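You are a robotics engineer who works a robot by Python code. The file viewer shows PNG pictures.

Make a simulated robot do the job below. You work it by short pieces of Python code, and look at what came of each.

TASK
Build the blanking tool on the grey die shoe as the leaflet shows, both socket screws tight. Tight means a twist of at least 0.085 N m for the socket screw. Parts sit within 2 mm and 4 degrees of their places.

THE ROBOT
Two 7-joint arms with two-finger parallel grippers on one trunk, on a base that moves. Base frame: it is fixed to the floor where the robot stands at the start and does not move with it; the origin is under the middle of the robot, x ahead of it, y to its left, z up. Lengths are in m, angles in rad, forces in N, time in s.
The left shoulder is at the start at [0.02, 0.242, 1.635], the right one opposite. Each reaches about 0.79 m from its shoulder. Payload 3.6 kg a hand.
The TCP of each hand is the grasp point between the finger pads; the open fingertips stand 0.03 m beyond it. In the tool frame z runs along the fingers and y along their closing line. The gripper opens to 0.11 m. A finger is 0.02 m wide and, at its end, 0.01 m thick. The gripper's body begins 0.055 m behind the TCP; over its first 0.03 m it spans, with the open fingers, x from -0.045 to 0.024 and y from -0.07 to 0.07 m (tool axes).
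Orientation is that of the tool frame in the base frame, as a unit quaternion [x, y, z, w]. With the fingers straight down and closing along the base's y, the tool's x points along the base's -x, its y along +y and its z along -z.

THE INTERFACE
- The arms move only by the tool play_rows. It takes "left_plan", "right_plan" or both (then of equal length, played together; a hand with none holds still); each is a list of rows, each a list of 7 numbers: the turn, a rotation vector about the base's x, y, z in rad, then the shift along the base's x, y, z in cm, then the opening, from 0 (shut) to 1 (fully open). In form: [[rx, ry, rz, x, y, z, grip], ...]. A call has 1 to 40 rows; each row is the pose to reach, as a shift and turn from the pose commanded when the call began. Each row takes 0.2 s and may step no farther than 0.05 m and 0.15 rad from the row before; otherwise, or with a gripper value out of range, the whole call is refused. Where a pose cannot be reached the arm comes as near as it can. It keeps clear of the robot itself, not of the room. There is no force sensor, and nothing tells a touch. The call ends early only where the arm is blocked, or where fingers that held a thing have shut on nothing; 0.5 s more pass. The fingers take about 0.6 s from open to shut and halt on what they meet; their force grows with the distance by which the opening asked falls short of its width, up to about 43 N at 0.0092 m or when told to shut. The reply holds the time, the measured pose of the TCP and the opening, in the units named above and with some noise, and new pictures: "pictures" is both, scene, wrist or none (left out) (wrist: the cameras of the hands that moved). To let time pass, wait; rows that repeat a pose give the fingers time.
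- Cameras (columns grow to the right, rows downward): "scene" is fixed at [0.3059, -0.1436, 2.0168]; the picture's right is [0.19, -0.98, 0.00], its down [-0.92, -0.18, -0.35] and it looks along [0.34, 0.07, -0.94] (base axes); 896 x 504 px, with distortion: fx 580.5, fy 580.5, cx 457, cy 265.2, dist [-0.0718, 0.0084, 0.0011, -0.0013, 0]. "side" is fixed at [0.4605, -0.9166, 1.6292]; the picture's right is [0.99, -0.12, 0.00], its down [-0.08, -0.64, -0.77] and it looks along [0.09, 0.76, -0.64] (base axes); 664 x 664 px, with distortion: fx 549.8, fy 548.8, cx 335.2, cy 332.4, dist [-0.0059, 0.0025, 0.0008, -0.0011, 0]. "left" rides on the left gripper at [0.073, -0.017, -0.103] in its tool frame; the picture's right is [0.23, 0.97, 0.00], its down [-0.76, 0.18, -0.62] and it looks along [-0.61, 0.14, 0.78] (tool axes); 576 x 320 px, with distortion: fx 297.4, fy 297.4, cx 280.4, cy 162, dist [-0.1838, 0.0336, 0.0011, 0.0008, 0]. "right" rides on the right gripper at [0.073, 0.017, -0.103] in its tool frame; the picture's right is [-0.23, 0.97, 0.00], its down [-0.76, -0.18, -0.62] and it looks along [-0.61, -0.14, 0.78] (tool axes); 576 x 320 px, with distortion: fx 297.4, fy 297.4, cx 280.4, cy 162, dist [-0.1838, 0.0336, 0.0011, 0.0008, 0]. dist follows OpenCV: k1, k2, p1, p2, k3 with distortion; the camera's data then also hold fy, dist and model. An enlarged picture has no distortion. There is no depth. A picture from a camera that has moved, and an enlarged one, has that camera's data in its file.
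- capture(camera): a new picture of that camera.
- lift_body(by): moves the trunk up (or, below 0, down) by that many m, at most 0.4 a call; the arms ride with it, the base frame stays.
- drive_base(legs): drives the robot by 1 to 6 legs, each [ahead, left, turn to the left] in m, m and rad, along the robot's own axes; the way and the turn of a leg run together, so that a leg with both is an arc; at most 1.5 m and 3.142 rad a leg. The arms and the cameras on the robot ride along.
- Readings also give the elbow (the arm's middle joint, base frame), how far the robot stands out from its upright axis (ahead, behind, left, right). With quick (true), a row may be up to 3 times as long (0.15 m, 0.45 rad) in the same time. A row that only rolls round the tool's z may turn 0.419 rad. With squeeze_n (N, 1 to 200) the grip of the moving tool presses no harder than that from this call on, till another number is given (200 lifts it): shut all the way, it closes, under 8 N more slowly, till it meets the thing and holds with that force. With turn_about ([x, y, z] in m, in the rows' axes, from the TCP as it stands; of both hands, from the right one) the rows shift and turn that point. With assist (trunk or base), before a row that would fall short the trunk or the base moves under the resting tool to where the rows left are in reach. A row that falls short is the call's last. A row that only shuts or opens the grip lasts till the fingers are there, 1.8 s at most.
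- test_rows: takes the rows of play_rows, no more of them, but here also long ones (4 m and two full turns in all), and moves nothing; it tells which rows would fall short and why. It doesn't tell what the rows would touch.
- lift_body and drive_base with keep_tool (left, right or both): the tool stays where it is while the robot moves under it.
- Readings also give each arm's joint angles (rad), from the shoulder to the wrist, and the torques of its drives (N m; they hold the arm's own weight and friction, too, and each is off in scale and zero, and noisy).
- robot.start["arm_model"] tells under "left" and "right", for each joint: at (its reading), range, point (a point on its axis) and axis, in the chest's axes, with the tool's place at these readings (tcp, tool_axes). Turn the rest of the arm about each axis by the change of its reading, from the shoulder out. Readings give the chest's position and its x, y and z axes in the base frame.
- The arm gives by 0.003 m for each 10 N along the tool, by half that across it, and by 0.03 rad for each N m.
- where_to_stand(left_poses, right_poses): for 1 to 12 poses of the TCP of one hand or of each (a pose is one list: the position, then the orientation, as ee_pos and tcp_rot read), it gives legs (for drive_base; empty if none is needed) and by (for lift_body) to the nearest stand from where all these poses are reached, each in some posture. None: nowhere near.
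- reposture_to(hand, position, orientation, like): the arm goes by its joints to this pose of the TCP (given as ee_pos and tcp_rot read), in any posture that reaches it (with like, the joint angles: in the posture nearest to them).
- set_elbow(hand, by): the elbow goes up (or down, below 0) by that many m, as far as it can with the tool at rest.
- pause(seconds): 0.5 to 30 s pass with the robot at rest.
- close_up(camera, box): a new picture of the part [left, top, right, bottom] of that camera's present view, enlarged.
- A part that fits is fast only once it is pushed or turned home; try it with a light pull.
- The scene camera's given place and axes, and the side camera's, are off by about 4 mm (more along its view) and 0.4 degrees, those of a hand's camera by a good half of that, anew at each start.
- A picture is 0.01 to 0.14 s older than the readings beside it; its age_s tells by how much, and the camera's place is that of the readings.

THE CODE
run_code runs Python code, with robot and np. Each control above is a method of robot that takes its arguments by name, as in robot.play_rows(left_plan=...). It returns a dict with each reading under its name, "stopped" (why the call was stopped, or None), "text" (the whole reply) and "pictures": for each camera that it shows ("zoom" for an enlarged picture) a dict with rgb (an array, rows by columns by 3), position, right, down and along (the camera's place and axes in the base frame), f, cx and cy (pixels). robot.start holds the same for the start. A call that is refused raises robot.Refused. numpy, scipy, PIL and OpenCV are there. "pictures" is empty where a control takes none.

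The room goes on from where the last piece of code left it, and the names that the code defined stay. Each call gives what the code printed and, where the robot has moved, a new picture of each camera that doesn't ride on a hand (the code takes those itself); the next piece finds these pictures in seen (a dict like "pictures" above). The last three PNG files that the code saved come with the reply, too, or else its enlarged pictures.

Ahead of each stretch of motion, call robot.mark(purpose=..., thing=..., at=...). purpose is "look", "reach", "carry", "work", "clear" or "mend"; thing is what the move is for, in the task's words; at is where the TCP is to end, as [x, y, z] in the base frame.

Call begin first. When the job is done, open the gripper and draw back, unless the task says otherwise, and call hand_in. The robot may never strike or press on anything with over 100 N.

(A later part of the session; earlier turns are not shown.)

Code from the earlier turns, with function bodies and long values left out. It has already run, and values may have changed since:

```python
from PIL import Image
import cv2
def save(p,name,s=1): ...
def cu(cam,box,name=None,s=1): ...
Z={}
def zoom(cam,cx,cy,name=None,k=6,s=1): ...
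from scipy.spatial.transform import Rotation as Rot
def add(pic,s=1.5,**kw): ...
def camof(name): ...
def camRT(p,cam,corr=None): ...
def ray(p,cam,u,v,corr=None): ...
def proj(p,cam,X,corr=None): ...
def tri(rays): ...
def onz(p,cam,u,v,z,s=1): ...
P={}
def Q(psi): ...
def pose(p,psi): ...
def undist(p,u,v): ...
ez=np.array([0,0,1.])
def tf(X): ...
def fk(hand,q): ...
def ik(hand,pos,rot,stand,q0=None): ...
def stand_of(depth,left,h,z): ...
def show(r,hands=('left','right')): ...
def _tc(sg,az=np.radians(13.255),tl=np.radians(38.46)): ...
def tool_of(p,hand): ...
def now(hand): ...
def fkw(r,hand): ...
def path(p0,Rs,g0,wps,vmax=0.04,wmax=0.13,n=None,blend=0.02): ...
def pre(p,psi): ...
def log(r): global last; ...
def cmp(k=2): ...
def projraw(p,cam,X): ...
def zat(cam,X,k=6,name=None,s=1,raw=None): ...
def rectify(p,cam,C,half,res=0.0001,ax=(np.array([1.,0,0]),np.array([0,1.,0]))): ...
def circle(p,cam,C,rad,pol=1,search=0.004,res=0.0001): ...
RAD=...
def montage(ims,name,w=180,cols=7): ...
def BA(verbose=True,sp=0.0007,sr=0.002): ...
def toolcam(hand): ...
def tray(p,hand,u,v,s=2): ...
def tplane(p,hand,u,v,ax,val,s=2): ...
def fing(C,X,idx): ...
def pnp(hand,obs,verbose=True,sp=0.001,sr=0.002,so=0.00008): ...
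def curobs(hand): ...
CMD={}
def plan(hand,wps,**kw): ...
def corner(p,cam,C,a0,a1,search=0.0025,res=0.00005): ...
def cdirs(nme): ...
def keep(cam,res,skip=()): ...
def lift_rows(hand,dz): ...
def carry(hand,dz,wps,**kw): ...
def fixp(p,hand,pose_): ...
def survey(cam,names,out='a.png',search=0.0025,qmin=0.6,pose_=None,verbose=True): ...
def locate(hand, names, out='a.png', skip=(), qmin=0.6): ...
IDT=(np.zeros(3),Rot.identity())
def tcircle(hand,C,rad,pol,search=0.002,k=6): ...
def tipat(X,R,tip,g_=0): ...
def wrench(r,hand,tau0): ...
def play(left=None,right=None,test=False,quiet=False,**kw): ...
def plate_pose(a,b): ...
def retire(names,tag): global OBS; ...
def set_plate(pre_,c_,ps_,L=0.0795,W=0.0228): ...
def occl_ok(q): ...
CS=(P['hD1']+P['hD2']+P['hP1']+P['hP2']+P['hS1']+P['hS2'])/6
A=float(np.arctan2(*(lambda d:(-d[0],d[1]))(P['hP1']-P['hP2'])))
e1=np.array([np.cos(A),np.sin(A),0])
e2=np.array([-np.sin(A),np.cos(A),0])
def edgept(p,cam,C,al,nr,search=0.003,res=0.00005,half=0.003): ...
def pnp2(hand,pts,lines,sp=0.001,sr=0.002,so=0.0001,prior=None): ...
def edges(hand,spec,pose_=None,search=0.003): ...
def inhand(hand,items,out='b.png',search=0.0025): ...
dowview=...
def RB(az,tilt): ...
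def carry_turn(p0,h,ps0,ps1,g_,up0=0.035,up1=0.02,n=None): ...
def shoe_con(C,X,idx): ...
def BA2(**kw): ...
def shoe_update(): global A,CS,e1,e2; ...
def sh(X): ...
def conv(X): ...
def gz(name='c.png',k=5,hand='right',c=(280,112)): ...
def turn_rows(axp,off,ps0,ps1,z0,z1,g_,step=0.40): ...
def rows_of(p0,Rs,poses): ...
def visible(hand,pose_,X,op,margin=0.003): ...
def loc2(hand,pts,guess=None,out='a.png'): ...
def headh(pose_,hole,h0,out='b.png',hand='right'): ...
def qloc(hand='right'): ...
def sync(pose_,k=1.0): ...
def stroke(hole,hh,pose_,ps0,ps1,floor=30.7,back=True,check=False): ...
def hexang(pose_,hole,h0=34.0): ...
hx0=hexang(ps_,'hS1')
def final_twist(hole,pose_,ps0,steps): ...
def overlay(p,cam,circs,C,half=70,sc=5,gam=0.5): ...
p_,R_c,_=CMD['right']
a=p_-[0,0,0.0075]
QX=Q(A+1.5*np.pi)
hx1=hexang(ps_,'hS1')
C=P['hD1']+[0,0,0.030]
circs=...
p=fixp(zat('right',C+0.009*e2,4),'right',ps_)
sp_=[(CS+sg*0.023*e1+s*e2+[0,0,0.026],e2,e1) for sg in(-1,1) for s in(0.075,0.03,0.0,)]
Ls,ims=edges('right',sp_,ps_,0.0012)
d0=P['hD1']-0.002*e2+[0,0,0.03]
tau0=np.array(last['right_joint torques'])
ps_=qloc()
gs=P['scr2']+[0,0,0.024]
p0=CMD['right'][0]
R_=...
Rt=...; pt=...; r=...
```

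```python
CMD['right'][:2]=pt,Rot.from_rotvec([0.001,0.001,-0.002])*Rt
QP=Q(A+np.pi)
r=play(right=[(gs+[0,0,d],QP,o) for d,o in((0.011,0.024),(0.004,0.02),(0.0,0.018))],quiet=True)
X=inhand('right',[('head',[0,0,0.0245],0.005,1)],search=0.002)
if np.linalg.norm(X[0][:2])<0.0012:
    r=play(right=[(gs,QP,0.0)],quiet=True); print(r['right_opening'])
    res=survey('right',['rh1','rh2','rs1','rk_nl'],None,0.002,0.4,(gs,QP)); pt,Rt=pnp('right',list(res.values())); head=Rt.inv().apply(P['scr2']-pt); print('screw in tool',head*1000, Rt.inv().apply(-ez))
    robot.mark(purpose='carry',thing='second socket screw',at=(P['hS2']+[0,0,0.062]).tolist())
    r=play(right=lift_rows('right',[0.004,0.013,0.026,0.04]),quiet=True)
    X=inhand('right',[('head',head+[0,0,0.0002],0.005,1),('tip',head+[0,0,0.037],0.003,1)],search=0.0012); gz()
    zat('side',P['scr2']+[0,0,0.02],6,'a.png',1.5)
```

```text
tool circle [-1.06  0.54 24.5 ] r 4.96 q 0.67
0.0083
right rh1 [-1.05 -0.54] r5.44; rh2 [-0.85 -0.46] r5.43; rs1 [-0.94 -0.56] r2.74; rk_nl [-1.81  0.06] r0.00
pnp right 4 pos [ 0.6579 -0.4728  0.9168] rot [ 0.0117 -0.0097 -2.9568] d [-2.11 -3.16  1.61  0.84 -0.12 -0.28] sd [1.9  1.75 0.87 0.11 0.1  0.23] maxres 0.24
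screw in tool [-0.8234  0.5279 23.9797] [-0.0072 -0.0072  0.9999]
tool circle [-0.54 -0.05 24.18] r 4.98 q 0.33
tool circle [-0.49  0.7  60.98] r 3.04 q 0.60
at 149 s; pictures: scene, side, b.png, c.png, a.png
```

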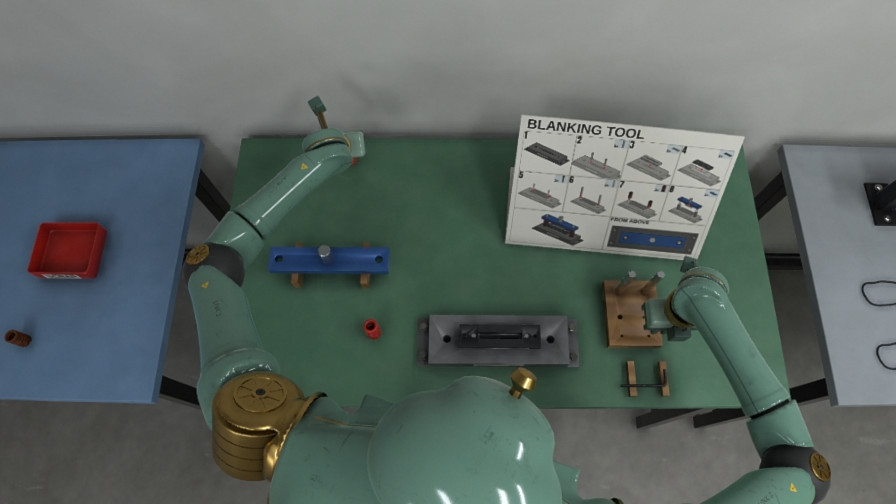

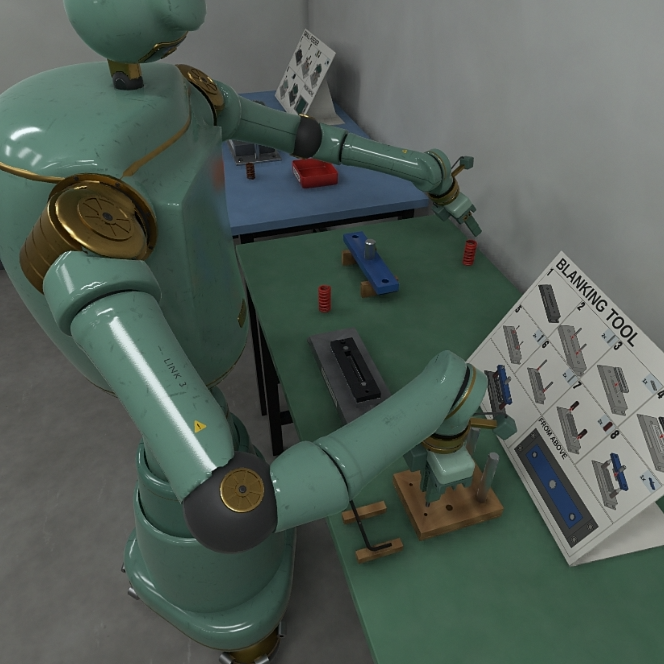

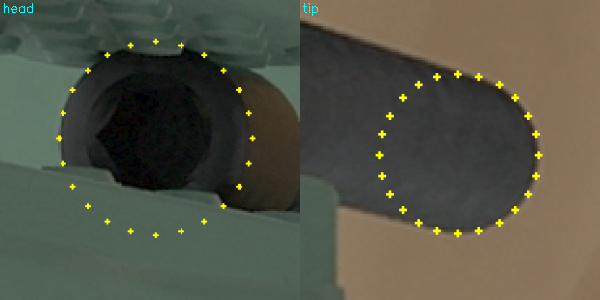

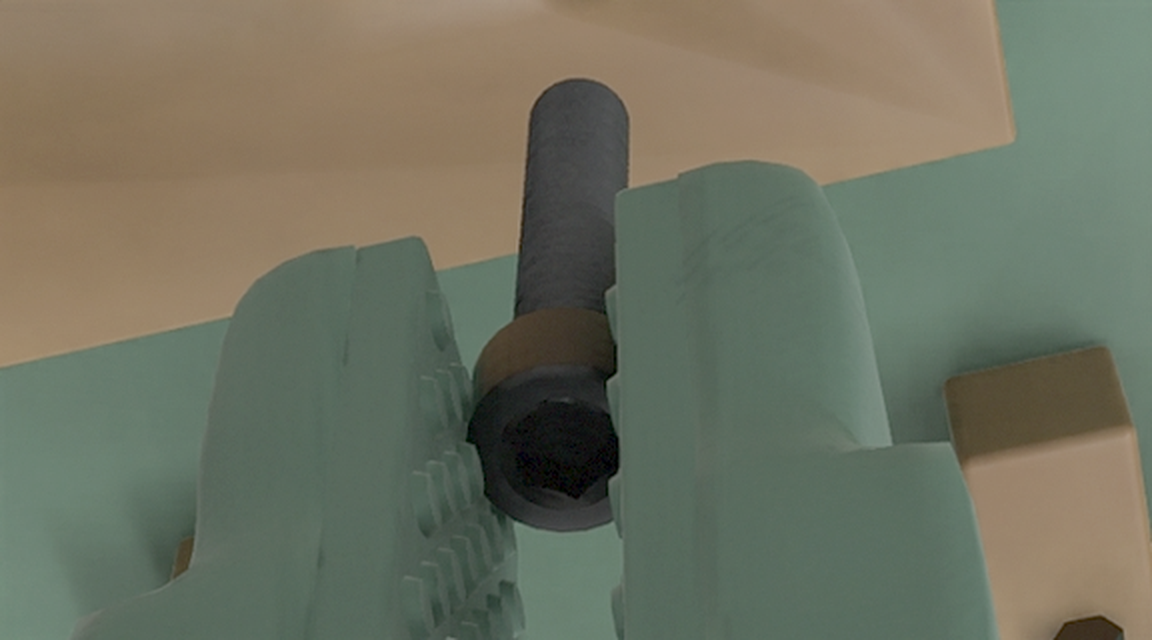

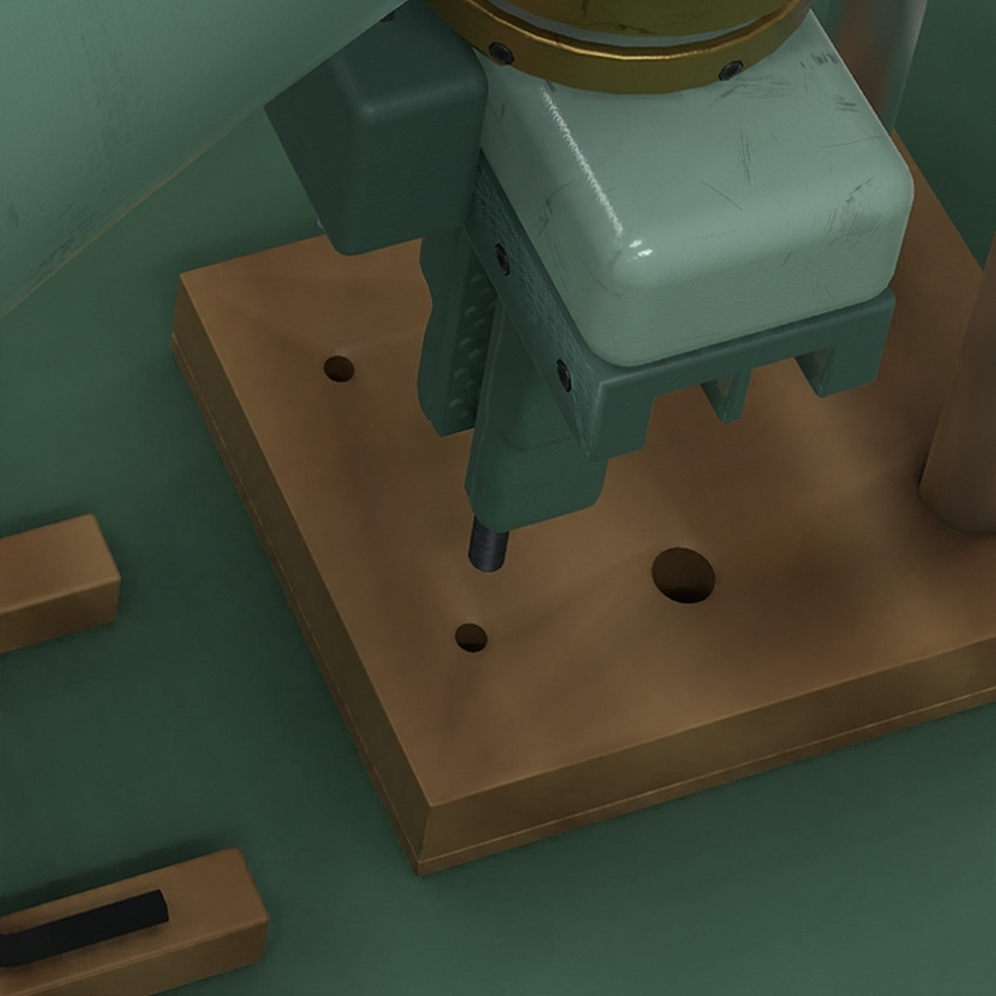

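```python
head=np.array([-0.00055,-0.00005,0.024]); tip=np.array([-0.0005,0.0007,0.0617])
u=(tip-head)/np.linalg.norm(tip-head); Ri=QP*Rot.from_rotvec(0.7*np.cross(u,ez)); print(Ri.apply(u))
ax=P['hS2']-0.0002*e2; h=tipat(ax+[0,0,0.030],Ri,tip)[0]; p0=CMD['right'][0]
r=play(right=plan('right',[(p0+[0,0,0.035],QP,0),(h+[0,0,0.02],Ri,0),(h,Ri,0)],vmax=0.03,blend=0.015))
ps_=qloc(); pt,Rt=ps_; print('tip',sh(pt+Rt.apply(tip)))
dowview(ps_,'a.png',P['hS2']+[0,0,0.026],(0.0033,),'right')
X=inhand('right',[('tip',tip-[0,0,0.0007],0.003,-1)],search=0.0008)
```

```text
[ 0.0015 -0.0058 -1.    ]
t 152.0 stopped: None
right [0.6028, -0.24, 0.9721] [0.996, 0.091, -0.001, -0.005] open 0.0083 
   q [1.028, 0.403, -1.374, 1.878, 1.723, -2.051, -1.389] tau [16.18, -0.51, 7.57, 1.74, -0.17, 0.06, 0.0] elb [0.486, -0.5074, 1.1488]
chest [0.2699, -0.1323, 1.3123]
  tips [  0.64 -67.91  61.77] cmd [  0.53 -68.94  61.7 ] tilt [-5.9  8. ]
tip [  0.   -68.33  30.07]
tool circle [-0.45  0.69 61.  ] r 3.06 q 0.50
at 152 s; pictures: scene, side, a.png, b.png
```

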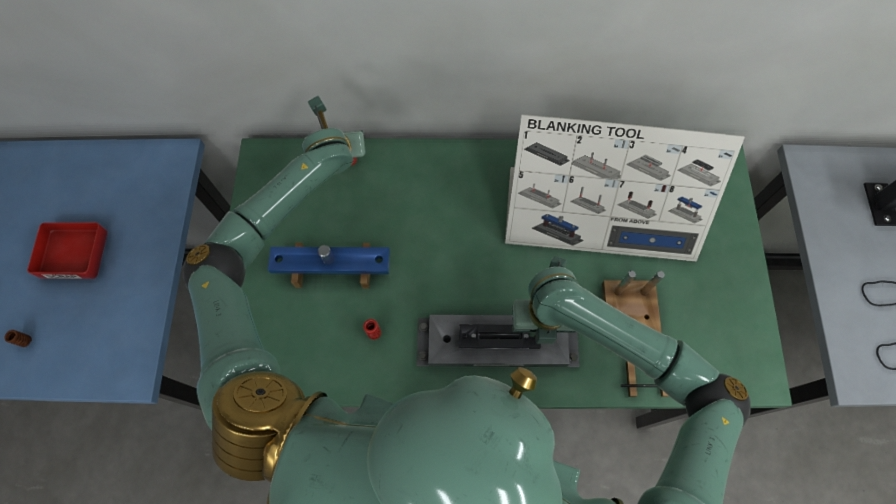

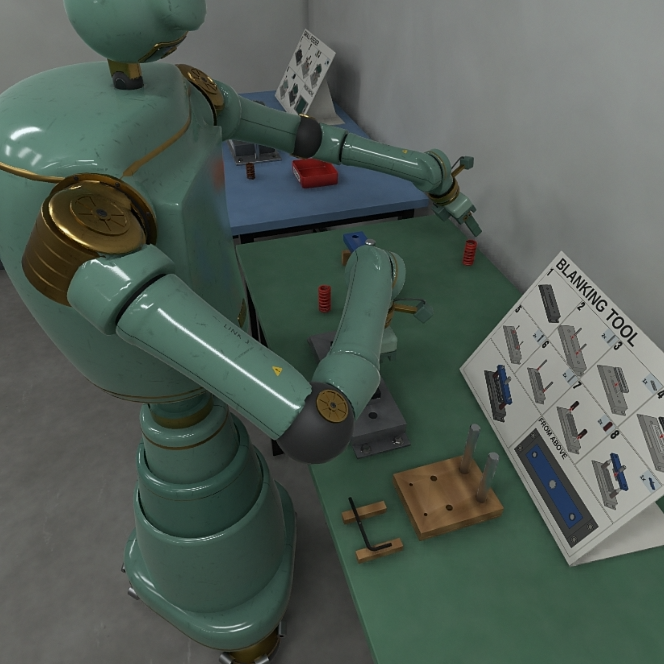

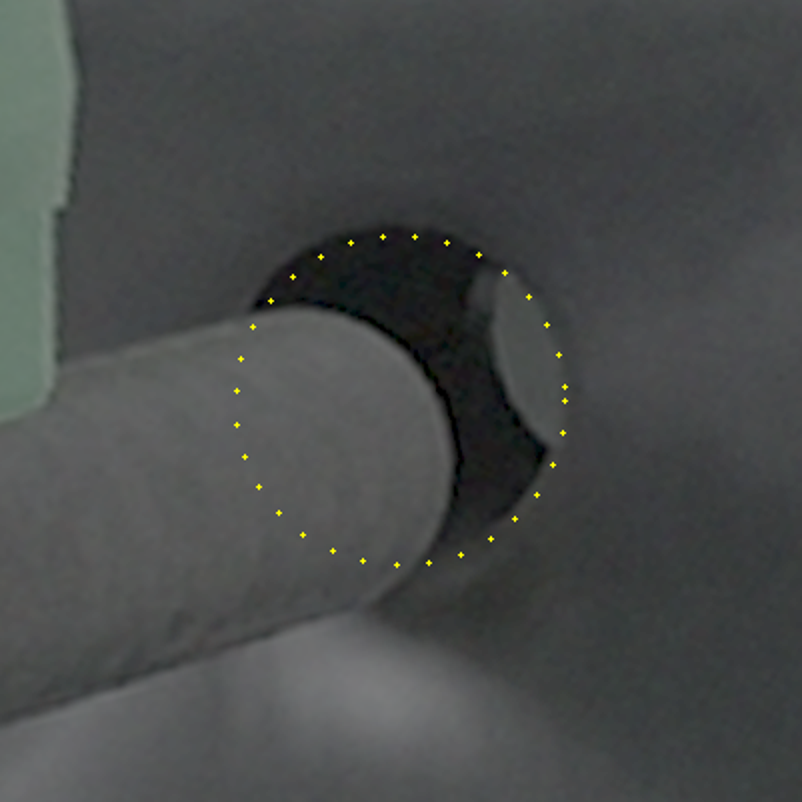

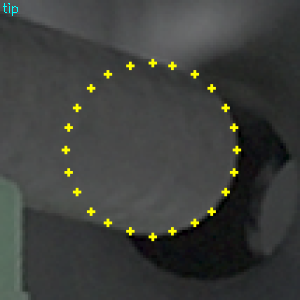

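```python
CMD['right'][0]=pt+Rt.apply(tip)-Ri.apply(tip); tau0=np.array(last['right_joint torques']); ax=P['hS2']-0.0001*e2
r=play(right=[tipat(ax+[0,0,d/1000],Ri,tip) for d in(28.5,27,25.5,23.5,21)],quiet=True)
F=wrench(r,'right',tau0); print('F',F); pt,Rt=qloc(); print('tip',sh(pt+Rt.apply(tip)))
if F[2]>-6 and sh(pt+Rt.apply(tip))[2]<23:
    e=pt+Rt.apply(tip)-Ri.apply(tip)-CMD['right'][0]; CMD['right'][0]=CMD['right'][0]+0.7*e
    r=play(right=[tipat(P['hS2']+[0,0,d/1000],Ri,tip) for d in(17,14,11,6,2,0,-2.5)])
    print('F',wrench(r,'right',tau0)); pt,Rt=qloc(); print('tip',sh(pt+Rt.apply(tip)),'head',sh(pt+Rt.apply(head)))
gz();
```

```text
F [ 0.4  1.8 -1.1]
  tips [  0.3  -69.62  52.28] cmd [  0.53 -68.84  52.7 ] tilt [-0.4 11.5]
tip [ -0.15 -69.96  20.57]
t 155.0 stopped: None
right [0.6027, -0.2405, 0.9413] [0.996, 0.089, 0.0, -0.005] open 0.0083 
   q [0.96, 0.396, -1.375, 1.82, 1.618, -1.991, -1.468] tau [14.9, -2.86, 6.44, 1.41, 0.0, 0.46, 0.0] elb [0.4718, -0.4995, 1.1293]
chest [0.2679, -0.1317, 1.3135]
F [ 2.3  6.  -6.3]
  tips [  0.38 -68.94  31.64] cmd [  0.53 -68.74  29.2 ] tilt [ 0.3 10. ]
tip [ -0.06 -69.33  -0.07] head [ -0.18 -68.95  37.64]
at 155 s; pictures: scene, side, c.png
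```

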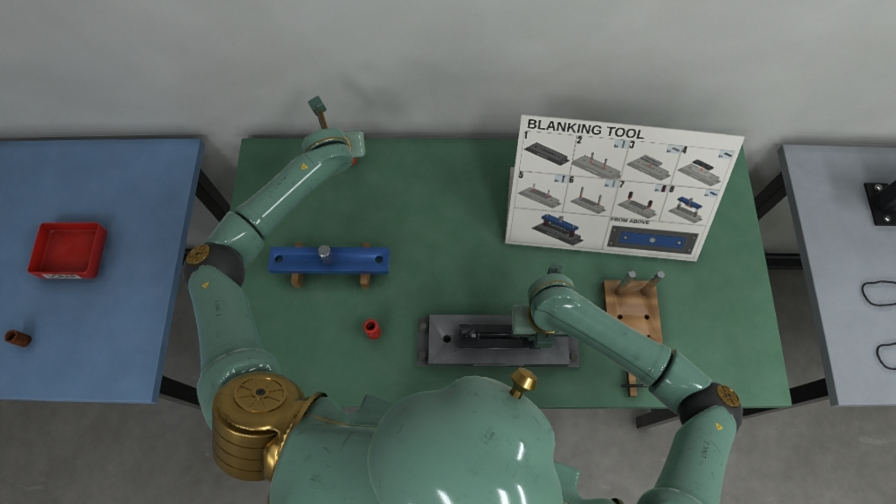

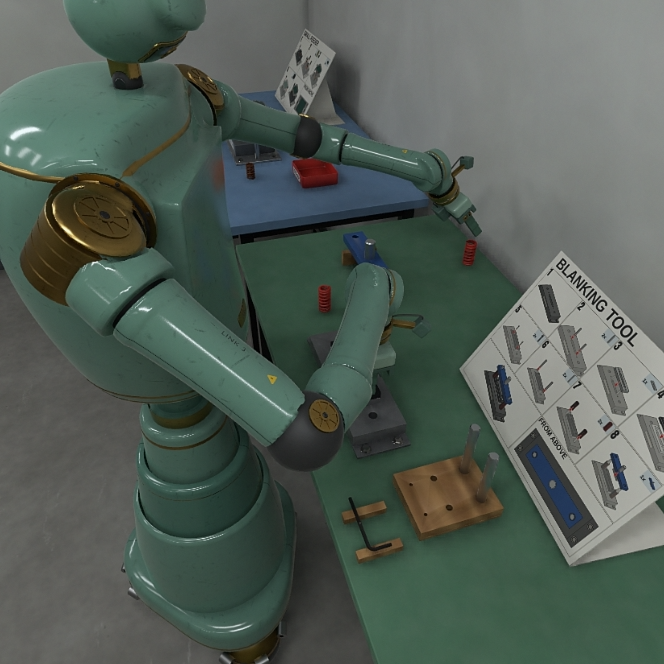

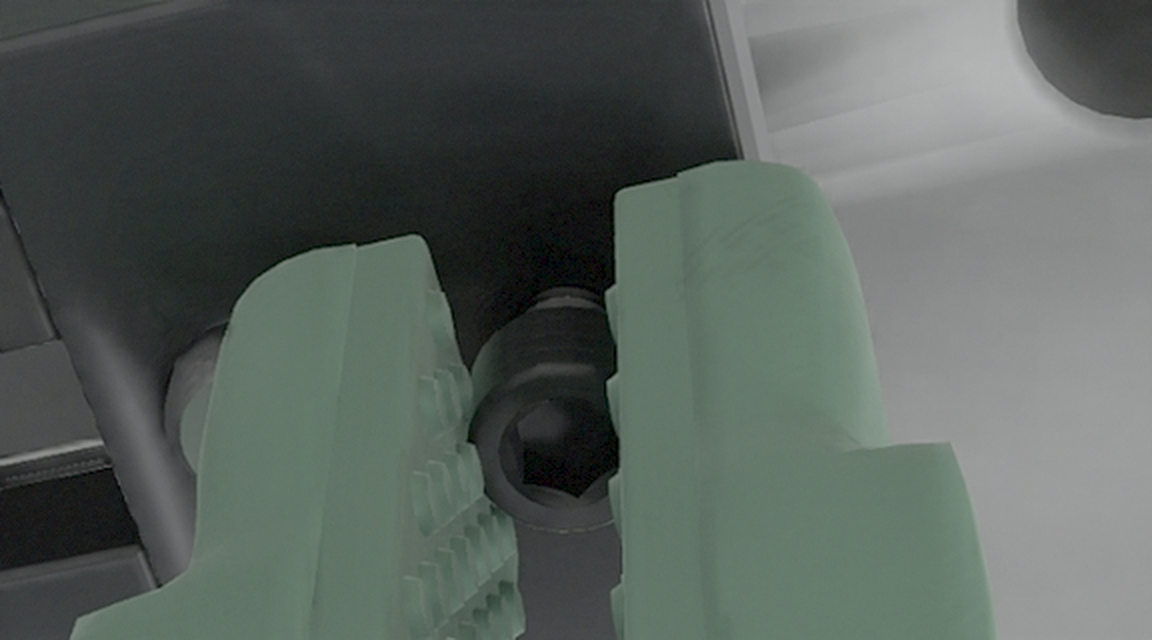

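```python
robot.mark(purpose='work',thing='second socket screw',at=CMD['right'][0].tolist())
z0=CMD['right'][0][2]+0.0005; axc=P['hS2']; off=(-0.00055,0)
R_=[(np.r_[axc[:2],z0]-Q(A+np.pi-0.1).apply([off[0],0,0]),Q(A+np.pi-0.1),0)]+turn_rows(axc,off,A+np.pi-0.1,A-1.12,z0,z0-0.0005,0)
if play(right=R_,test=True):
    r=play(right=R_); pt,Rt=qloc(); print('head',sh(pt+Rt.apply(head)))
    p_,R_c,_=CMD['right']; z1=CS[2]+0.03+0.0314
    r=play(right=[(np.r_[p_[:2],z1-0.0005],R_c,0.0),(np.r_[p_[:2],z1-0.0005],R_c,0.018)]+turn_rows(axc,(0,0),A-1.12,A+4.5,z1+0.0005,z1+0.0005,0.018),quiet=True)
    HI=[]; ps_=qloc(); hh=headh(ps_,'hS2',37.0)
    if 36.3<hh<37.5:
        for i in range(2): ps_,hh=stroke('hS2',hh,ps_,A+4.5,A-1.12,floor=31.0)
```

```text
every row is in reach
t 158.1 stopped: None
right [0.6023, -0.2392, 0.9411] [0.45, 0.893, 0.001, -0.001] open 0.0083 
   q [1.033, 0.401, -1.464, 1.82, 1.627, -1.915, 2.794] tau [14.3, -1.56, 6.0, 2.04, 0.13, 0.41, 0.0] elb [0.4849, -0.5063, 1.1469]
chest [0.2684, -0.1317, 1.313]
  tips [ -0.37 -68.33  30.36] cmd [ -0.24 -68.51  29.2 ] tilt [ 1.2 -0.4]
head [ -0.18 -68.84  36.36]
  tips [  0.19 -68.56  30.84] cmd [ -0.  -69.   31.9] tilt [-0.6 -4.2]
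HEAD [  0.12 -69.06  36.92] r 3.23 q 0.99
end: open 0.0083 tau [16.97, -0.6, 7.47, 1.77, 0.03, -0.13, -0.07] q7 2.8
  tips [ -0.35 -68.7   31.53] cmd [ -0. -69.  31.] tilt [-3.8  4.3]
back: tau [16.57, -1.68, 7.31, 1.79, -0.05, 0.0, 0.02]
  tips [ -0.04 -68.55  31.89] cmd [ -0.   -69.    31.89] tilt [ 1.5 -6.3]
HEAD [  0.02 -69.01  36.18] r 3.24 q 1.00
end: open 0.0085 tau [16.54, -0.93, 7.18, 1.58, -0.26, -0.01, -0.02] q7 2.801
  tips [ -0.31 -69.25  31.52] cmd [ -0. -69.  31.] tilt [-2.3  2.5]
back: tau [15.57, -0.79, 7.34, 1.96, -0.06, 0.1, -0.02]
  tips [ -0.6  -68.81  32.13] cmd [ -0.   -69.    31.89] tilt [-1.8 -2. ]
HEAD [ -0.01 -69.    35.27] r 3.24 q 0.99
at 178 s; pictures: scene, side, b.png
```

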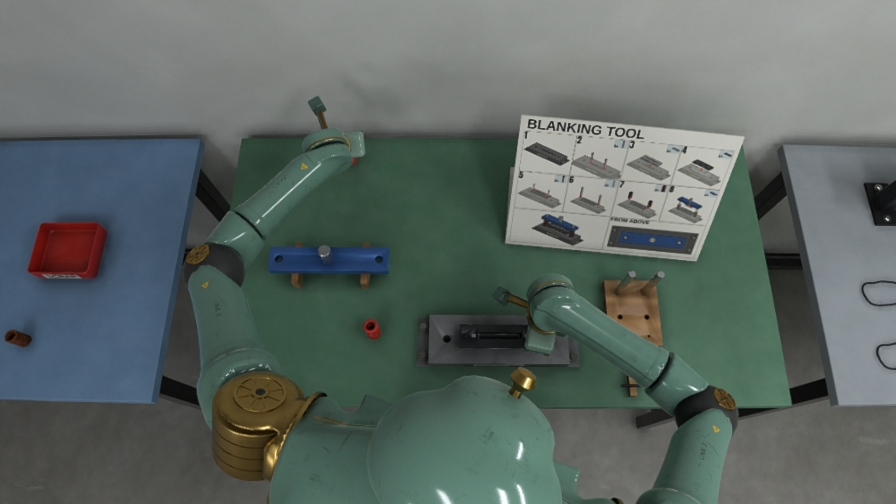

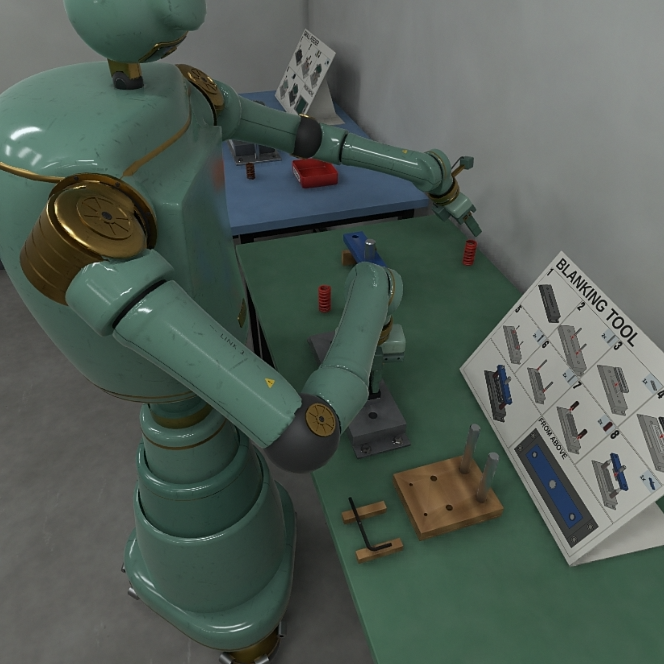

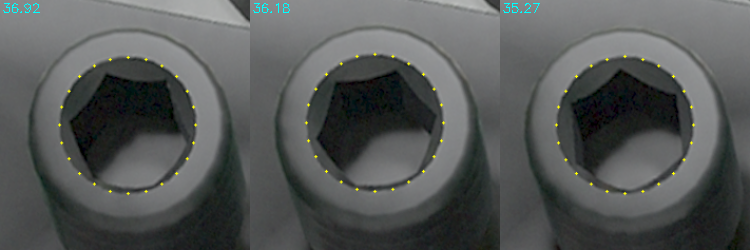

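```python
ps_,hh=stroke('hS2',hh,ps_,A+4.5,A-1.12,floor=30.8)
def toolhex(zt):
    raw=fixp(robot.capture(camera='right')['pictures']['right'],'right',IDT); C=np.array([0,0,zt]); p=fixp(zat('right',C,6,raw=raw),'right',IDT)
    im,n=rectify(p,'right',C,0.0055,0.00004); return (255*(im/255.)**0.42).astype(np.uint8)
sync(ps_,0.85); z=CS[2]+0.03+0.0313; a=np.r_[P['hS2'][:2],z]; psc=A+4.5
r=play(right=[(a,Q(psc),0.018),(a,Q(psc),0.0)],quiet=True); qloc(); HX=[('0 %.2f'%r['right_joint torques'][6],toolhex(0.027))]
for i in range(4):
    r=play(right=turn_rows(a,(0,0),psc,psc-0.8,z,z-0.00013,0),quiet=True); psc-=0.8; z-=0.00013
    HX.append(('%.1f %.2f'%(A+4.5-psc,r['right_joint torques'][6]),toolhex(0.027))); print(r['right_opening'],r['right_joint torques'])
qloc(); montage(HX,'a.png',250,5)
```

```text
end: open 0.0075 tau [17.2, -0.84, 7.18, 1.46, -0.43, -0.15, -0.04] q7 2.798
  tips [ -0.21 -68.76  31.41] cmd [ -0.  -69.   30.8] tilt [-1.8  3.5]
back: tau [15.59, -0.65, 6.93, 2.09, -0.17, 0.07, -0.04]
  tips [  0.38 -69.49  31.8 ] cmd [ -0.   -69.    31.69] tilt [ 0.5 -5. ]
HEAD [  0.12 -69.06  34.52] r 3.24 q 1.00
  tips [ -0.   -69.48  31.2 ] cmd [ -0.  -69.   31.3] tilt [-0.3 -4.3]
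0.0085 [16.53, -1.2, 7.15, 1.84, -0.25, -0.04, -0.05]
0.0085 [18.6, -1.54, 8.15, 1.82, -0.25, -0.1, 0.0]
0.0085 [17.9, -1.18, 8.36, 1.89, -0.31, -0.09, -0.06]
0.0085 [16.93, -1.06, 7.44, 1.94, -0.02, -0.08, -0.02]
  tips [  0.08 -68.76  31.02] cmd [ -0.   -69.    30.78] tilt [-0.  -0.7]
at 191 s; pictures: scene, side, b.png, a.png
```

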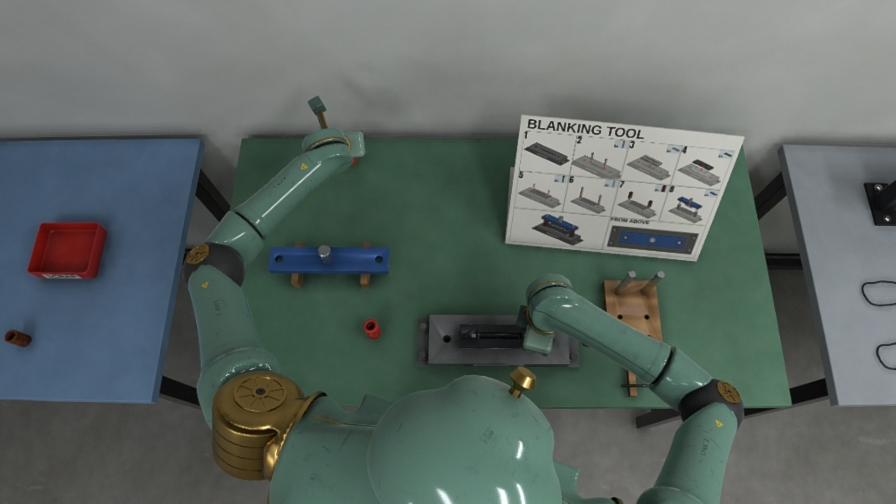

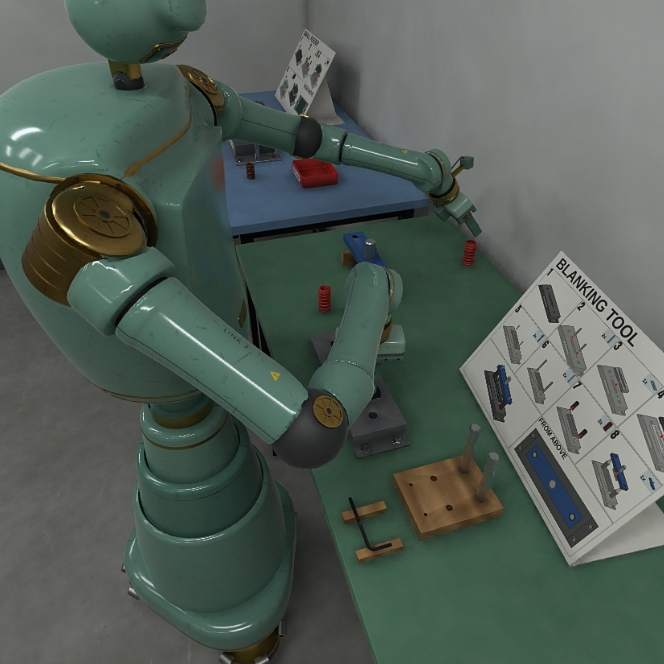

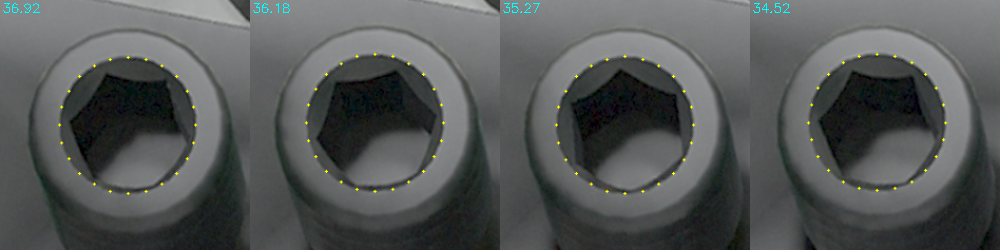

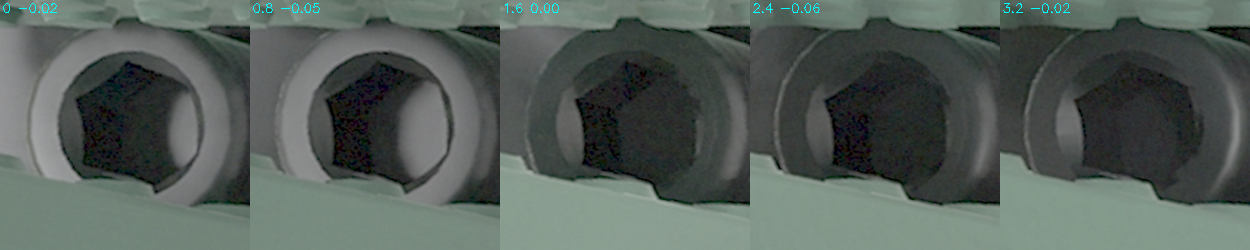

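```python
for i in range(4):
    r=play(right=turn_rows(a,(0,0),psc,psc-0.6,z,z-0.00009,0),quiet=True); psc-=0.6; z-=0.00009
    HX.append(('%.1f %.2f'%(A+4.5-psc,r['right_joint torques'][6]),toolhex(0.027))); print(r['right_opening'],r['right_joint torques'])
    if i>=1 and min(float(HX[-1][0].split()[1]),float(HX[-2][0].split()[1]))>0.04: break
qloc(); montage(HX,'a.png',250,5)
```

```text
0.0085 [15.39, -0.95, 7.1, 2.26, 0.15, 0.09, -0.03]
0.0076 [16.48, -1.07, 7.67, 1.66, -0.2, 0.18, -0.11]
0.0076 [17.62, -1.03, 8.15, 1.45, -0.15, 0.2, 0.16]
0.0081 [16.24, -1.31, 7.04, 1.34, -0.05, -0.04, 0.03]
  tips [ -0.13 -69.73  30.72] cmd [ -0.   -69.    30.42] tilt [-1.2  1.8]
at 194 s; pictures: scene, side, a.png
```

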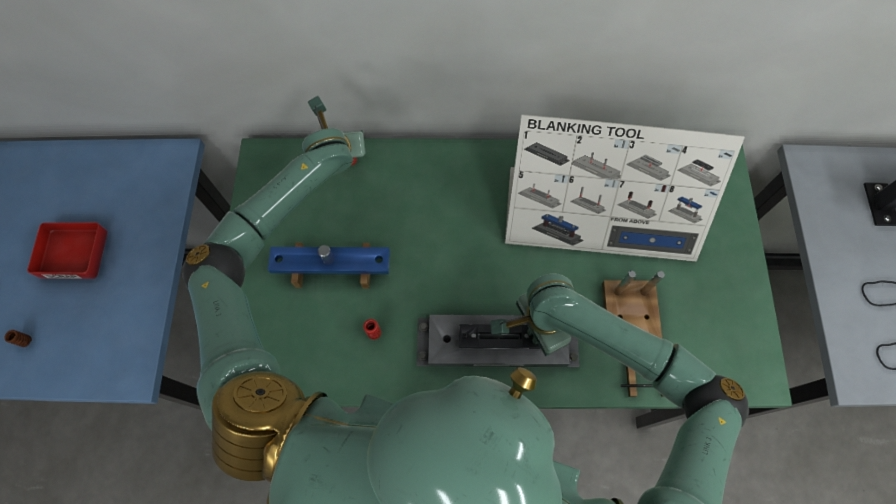

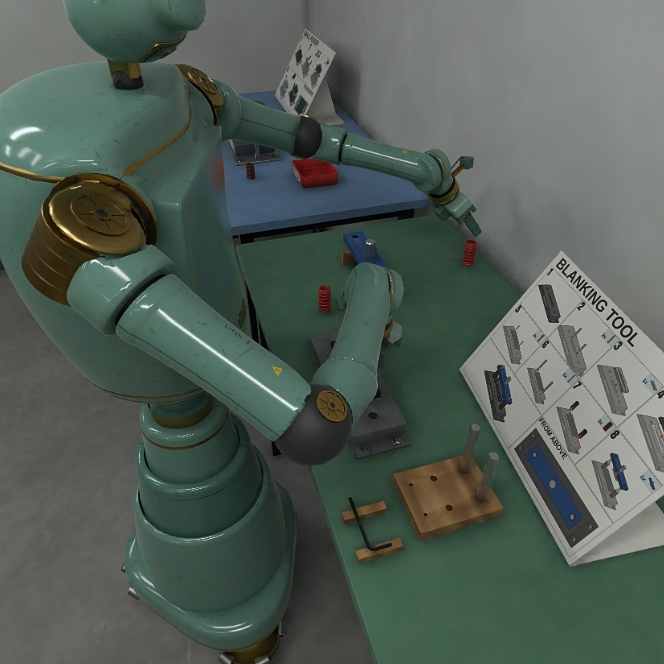

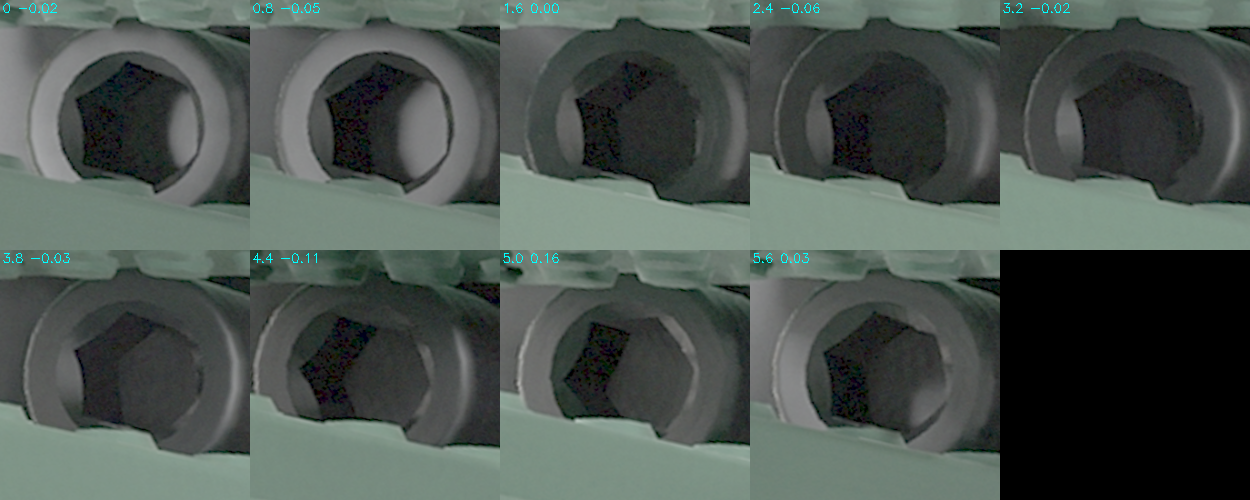

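```python
ps_=qloc()
def overlay2(p,cam,pts,C,half=70,sc=5,gam=0.5):
    u0,v0=proj(p,cam,C); x0,y0=int(u0-half),int(v0-half)
    M=np.array([[sc,0,-x0*sc],[0,sc,-y0*sc]],float); im=cv2.warpAffine((255*(p['rgb']/255.)**gam).astype(np.uint8),M,(2*half*sc,2*half*sc),flags=cv2.INTER_CUBIC)
    for X,col in pts:
        u,v=proj(p,cam,X); cv2.circle(im,(int(round((u-x0)*sc)),int(round((v-y0)*sc))),2,col,-1)
    return im
def S(a,b,c): return CS+(a*e1+b*e2+c*ez)/1000
pts=[(S(a,b,c),col) for a in(-23,23) for b in(-80,80) for c,col in((0,(0,255,0)),(14,(0,255,255)),(26,(255,255,0)),(28,(255,0,0)))]+[(S(0,69,34),(255,255,0)),(S(0,52,30),(255,255,0)),(S(-50,140,0),(0,255,0)),(S(50,140,0),(0,255,0))]
p=zat('side',S(0,80,20),6); p['rgb']=np.mean([zat('side',S(0,80,20),6)['rgb'] for i in range(4)],0)
Image.fromarray(overlay2(p,'side',pts,S(0,80,20),160,3)).save('a.png')
save(robot.capture(camera='right')['pictures']['right'],'b.png',2)
C=P['olds_nr']; pts2=[(C-[0,0,d/1000],col) for d,col in((0,(255,255,0)),(12,(0,255,255)),(14,(255,0,0)))]
Image.fromarray(overlay2(Z['d_str'],'side',pts2,C+0.015*e2,70,6)).save('c.png'); print(C)
```

```text
tips [ -0.13 -69.73  30.72] cmd [ -0.   -69.    30.42] tilt [-1.2  1.8]
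[0.8528 0.0398 0.8607]
at 194 s; pictures: a.png, b.png, c.png
```

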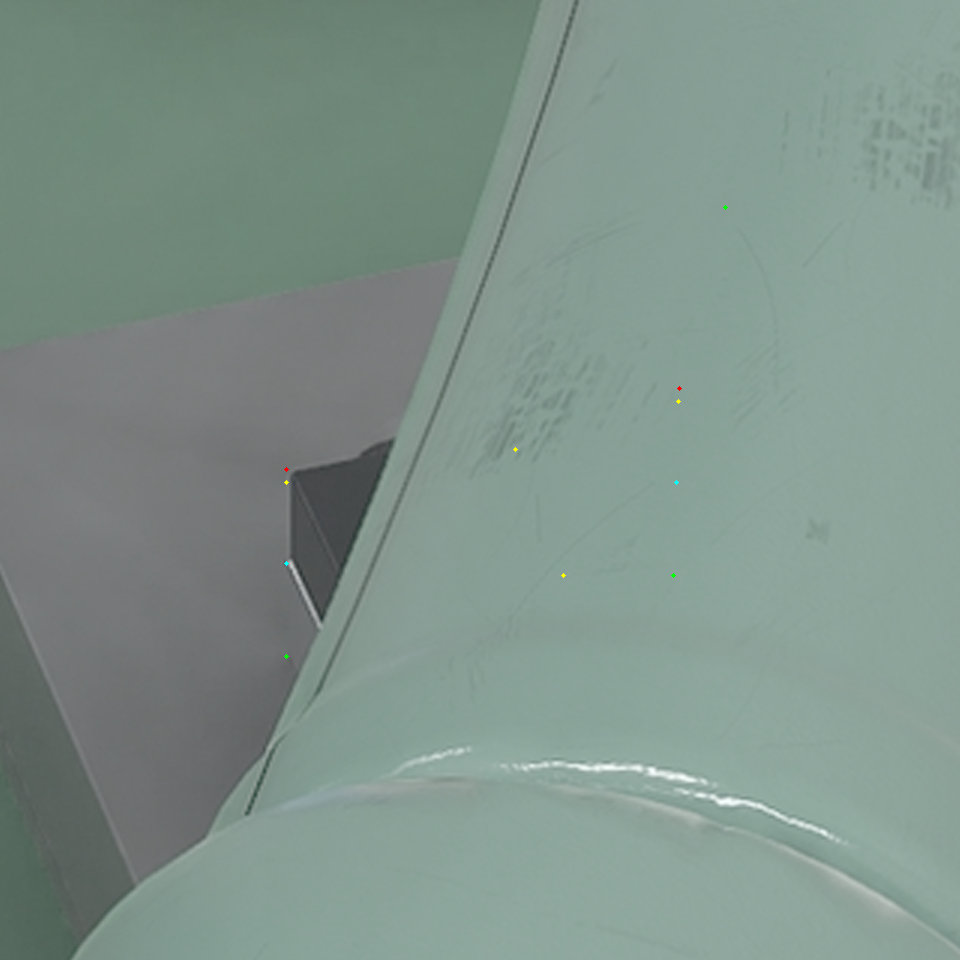

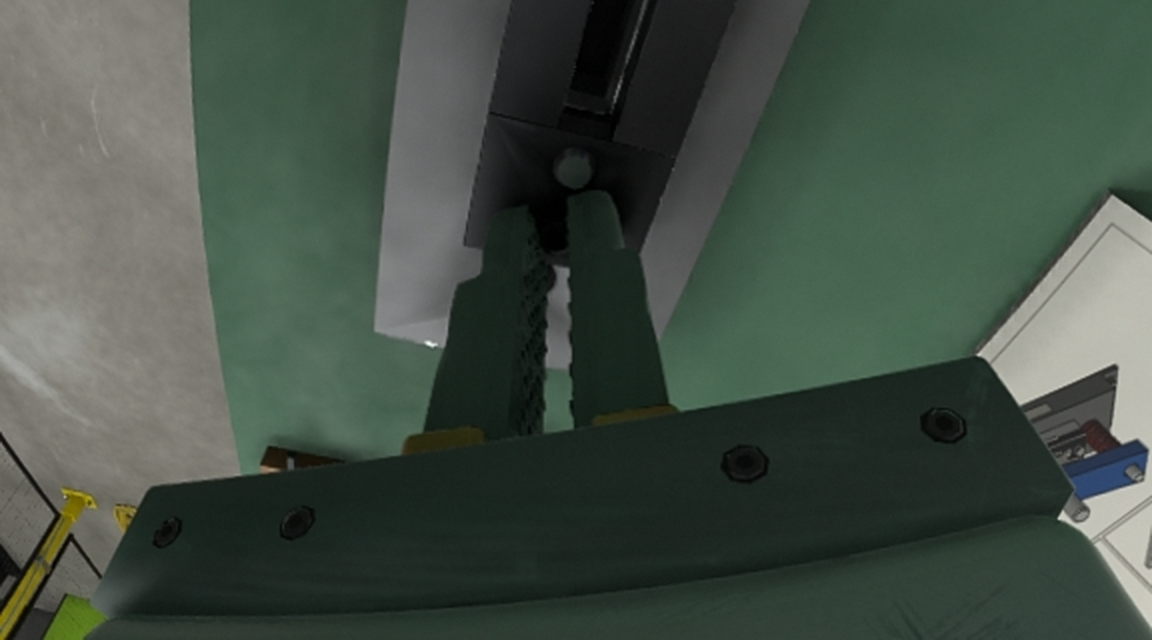

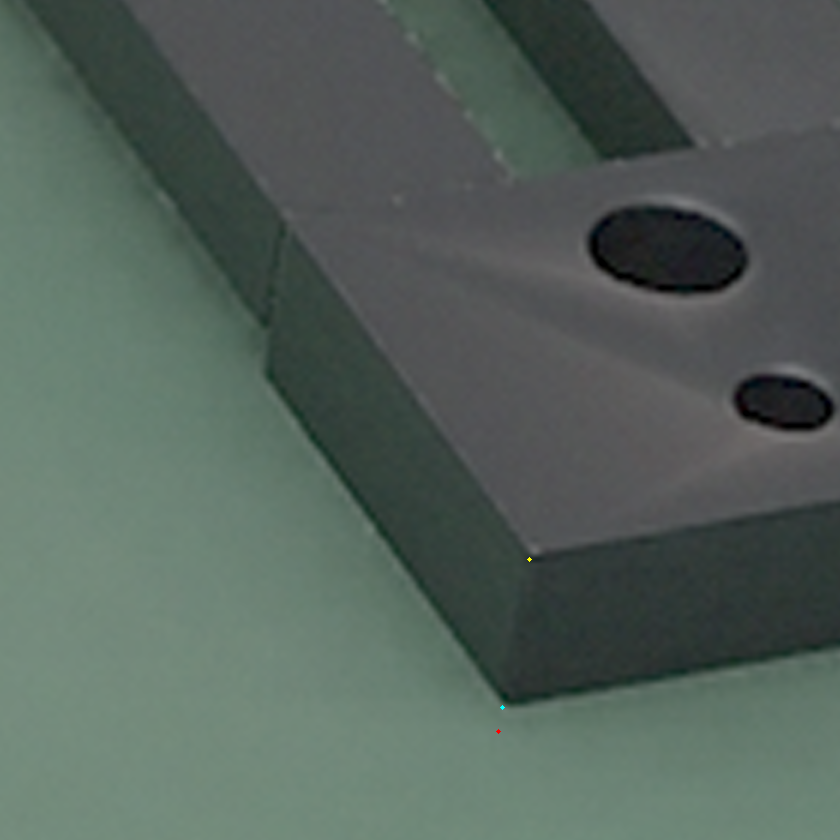

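```python
V={}
def snapfeat(tag,pose_,cam='right',items=None):
    ims=[]
    for n,X in items.items():
        p=zat(cam,X,6)
        if p is None: continue
        p['rgb']=np.mean([p['rgb']]+[zat(cam,X,6)['rgb'] for i in range(2)],0).astype(np.uint8)
        p=fixp(p,cam,pose_); V[tag,n]=(p,cam)
        im,k=rectify(p,cam,X,0.006,0.00004,(e1,-e2)); im=(255*(im/255.)**0.45).astype(np.uint8); cv2.drawMarker(im,(k,k),(255,255,0),cv2.MARKER_CROSS,8,1); ims.append((tag+' '+n,im))
    return ims
FT={'nr':S(-22.8,-80,27),'fr':S(22.8,-80,27),'seam_n':S(-22.8,-43,27),'seam_f':S(22.8,-43,27),'S2':S(0,-69,34),'dB':S(0,-52,30)}
ims=snapfeat('v1',ps_,items={k:FT[k] for k in('nr','seam_n','seam_f','dB')})
p_,R_c,_=CMD['right']
robot.mark(purpose='clear',thing='second socket screw',at=(p_+[0,0,0.03]).tolist())
r=play(right=[(p_,R_c,0.02),(p_+[0,0,0.006],R_c,0.024)]+path(p_+[0,0,0.006],R_c,0.024,[(p_+[0.004,-0.006,0.04],Q(A),0.036)]),quiet=True)
ps_=qloc(); hh=headh(ps_,'hS2',33.8); h1=headh(ps_,'hS1',34.0)
ims+=snapfeat('v2',ps_,items=FT); montage(ims,'a.png',301,4)
```

```text
tips [  3.27 -75.65  70.65] cmd [  2.82 -75.64  70.42] tilt [-7.6  4.1]
HEAD [ -0.02 -69.09  34.45] r 3.25 q 0.78
HEAD [-0.43 69.23 32.49] r 3.27 q 0.24
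at 197 s; pictures: scene, side, b.png, a.png
```

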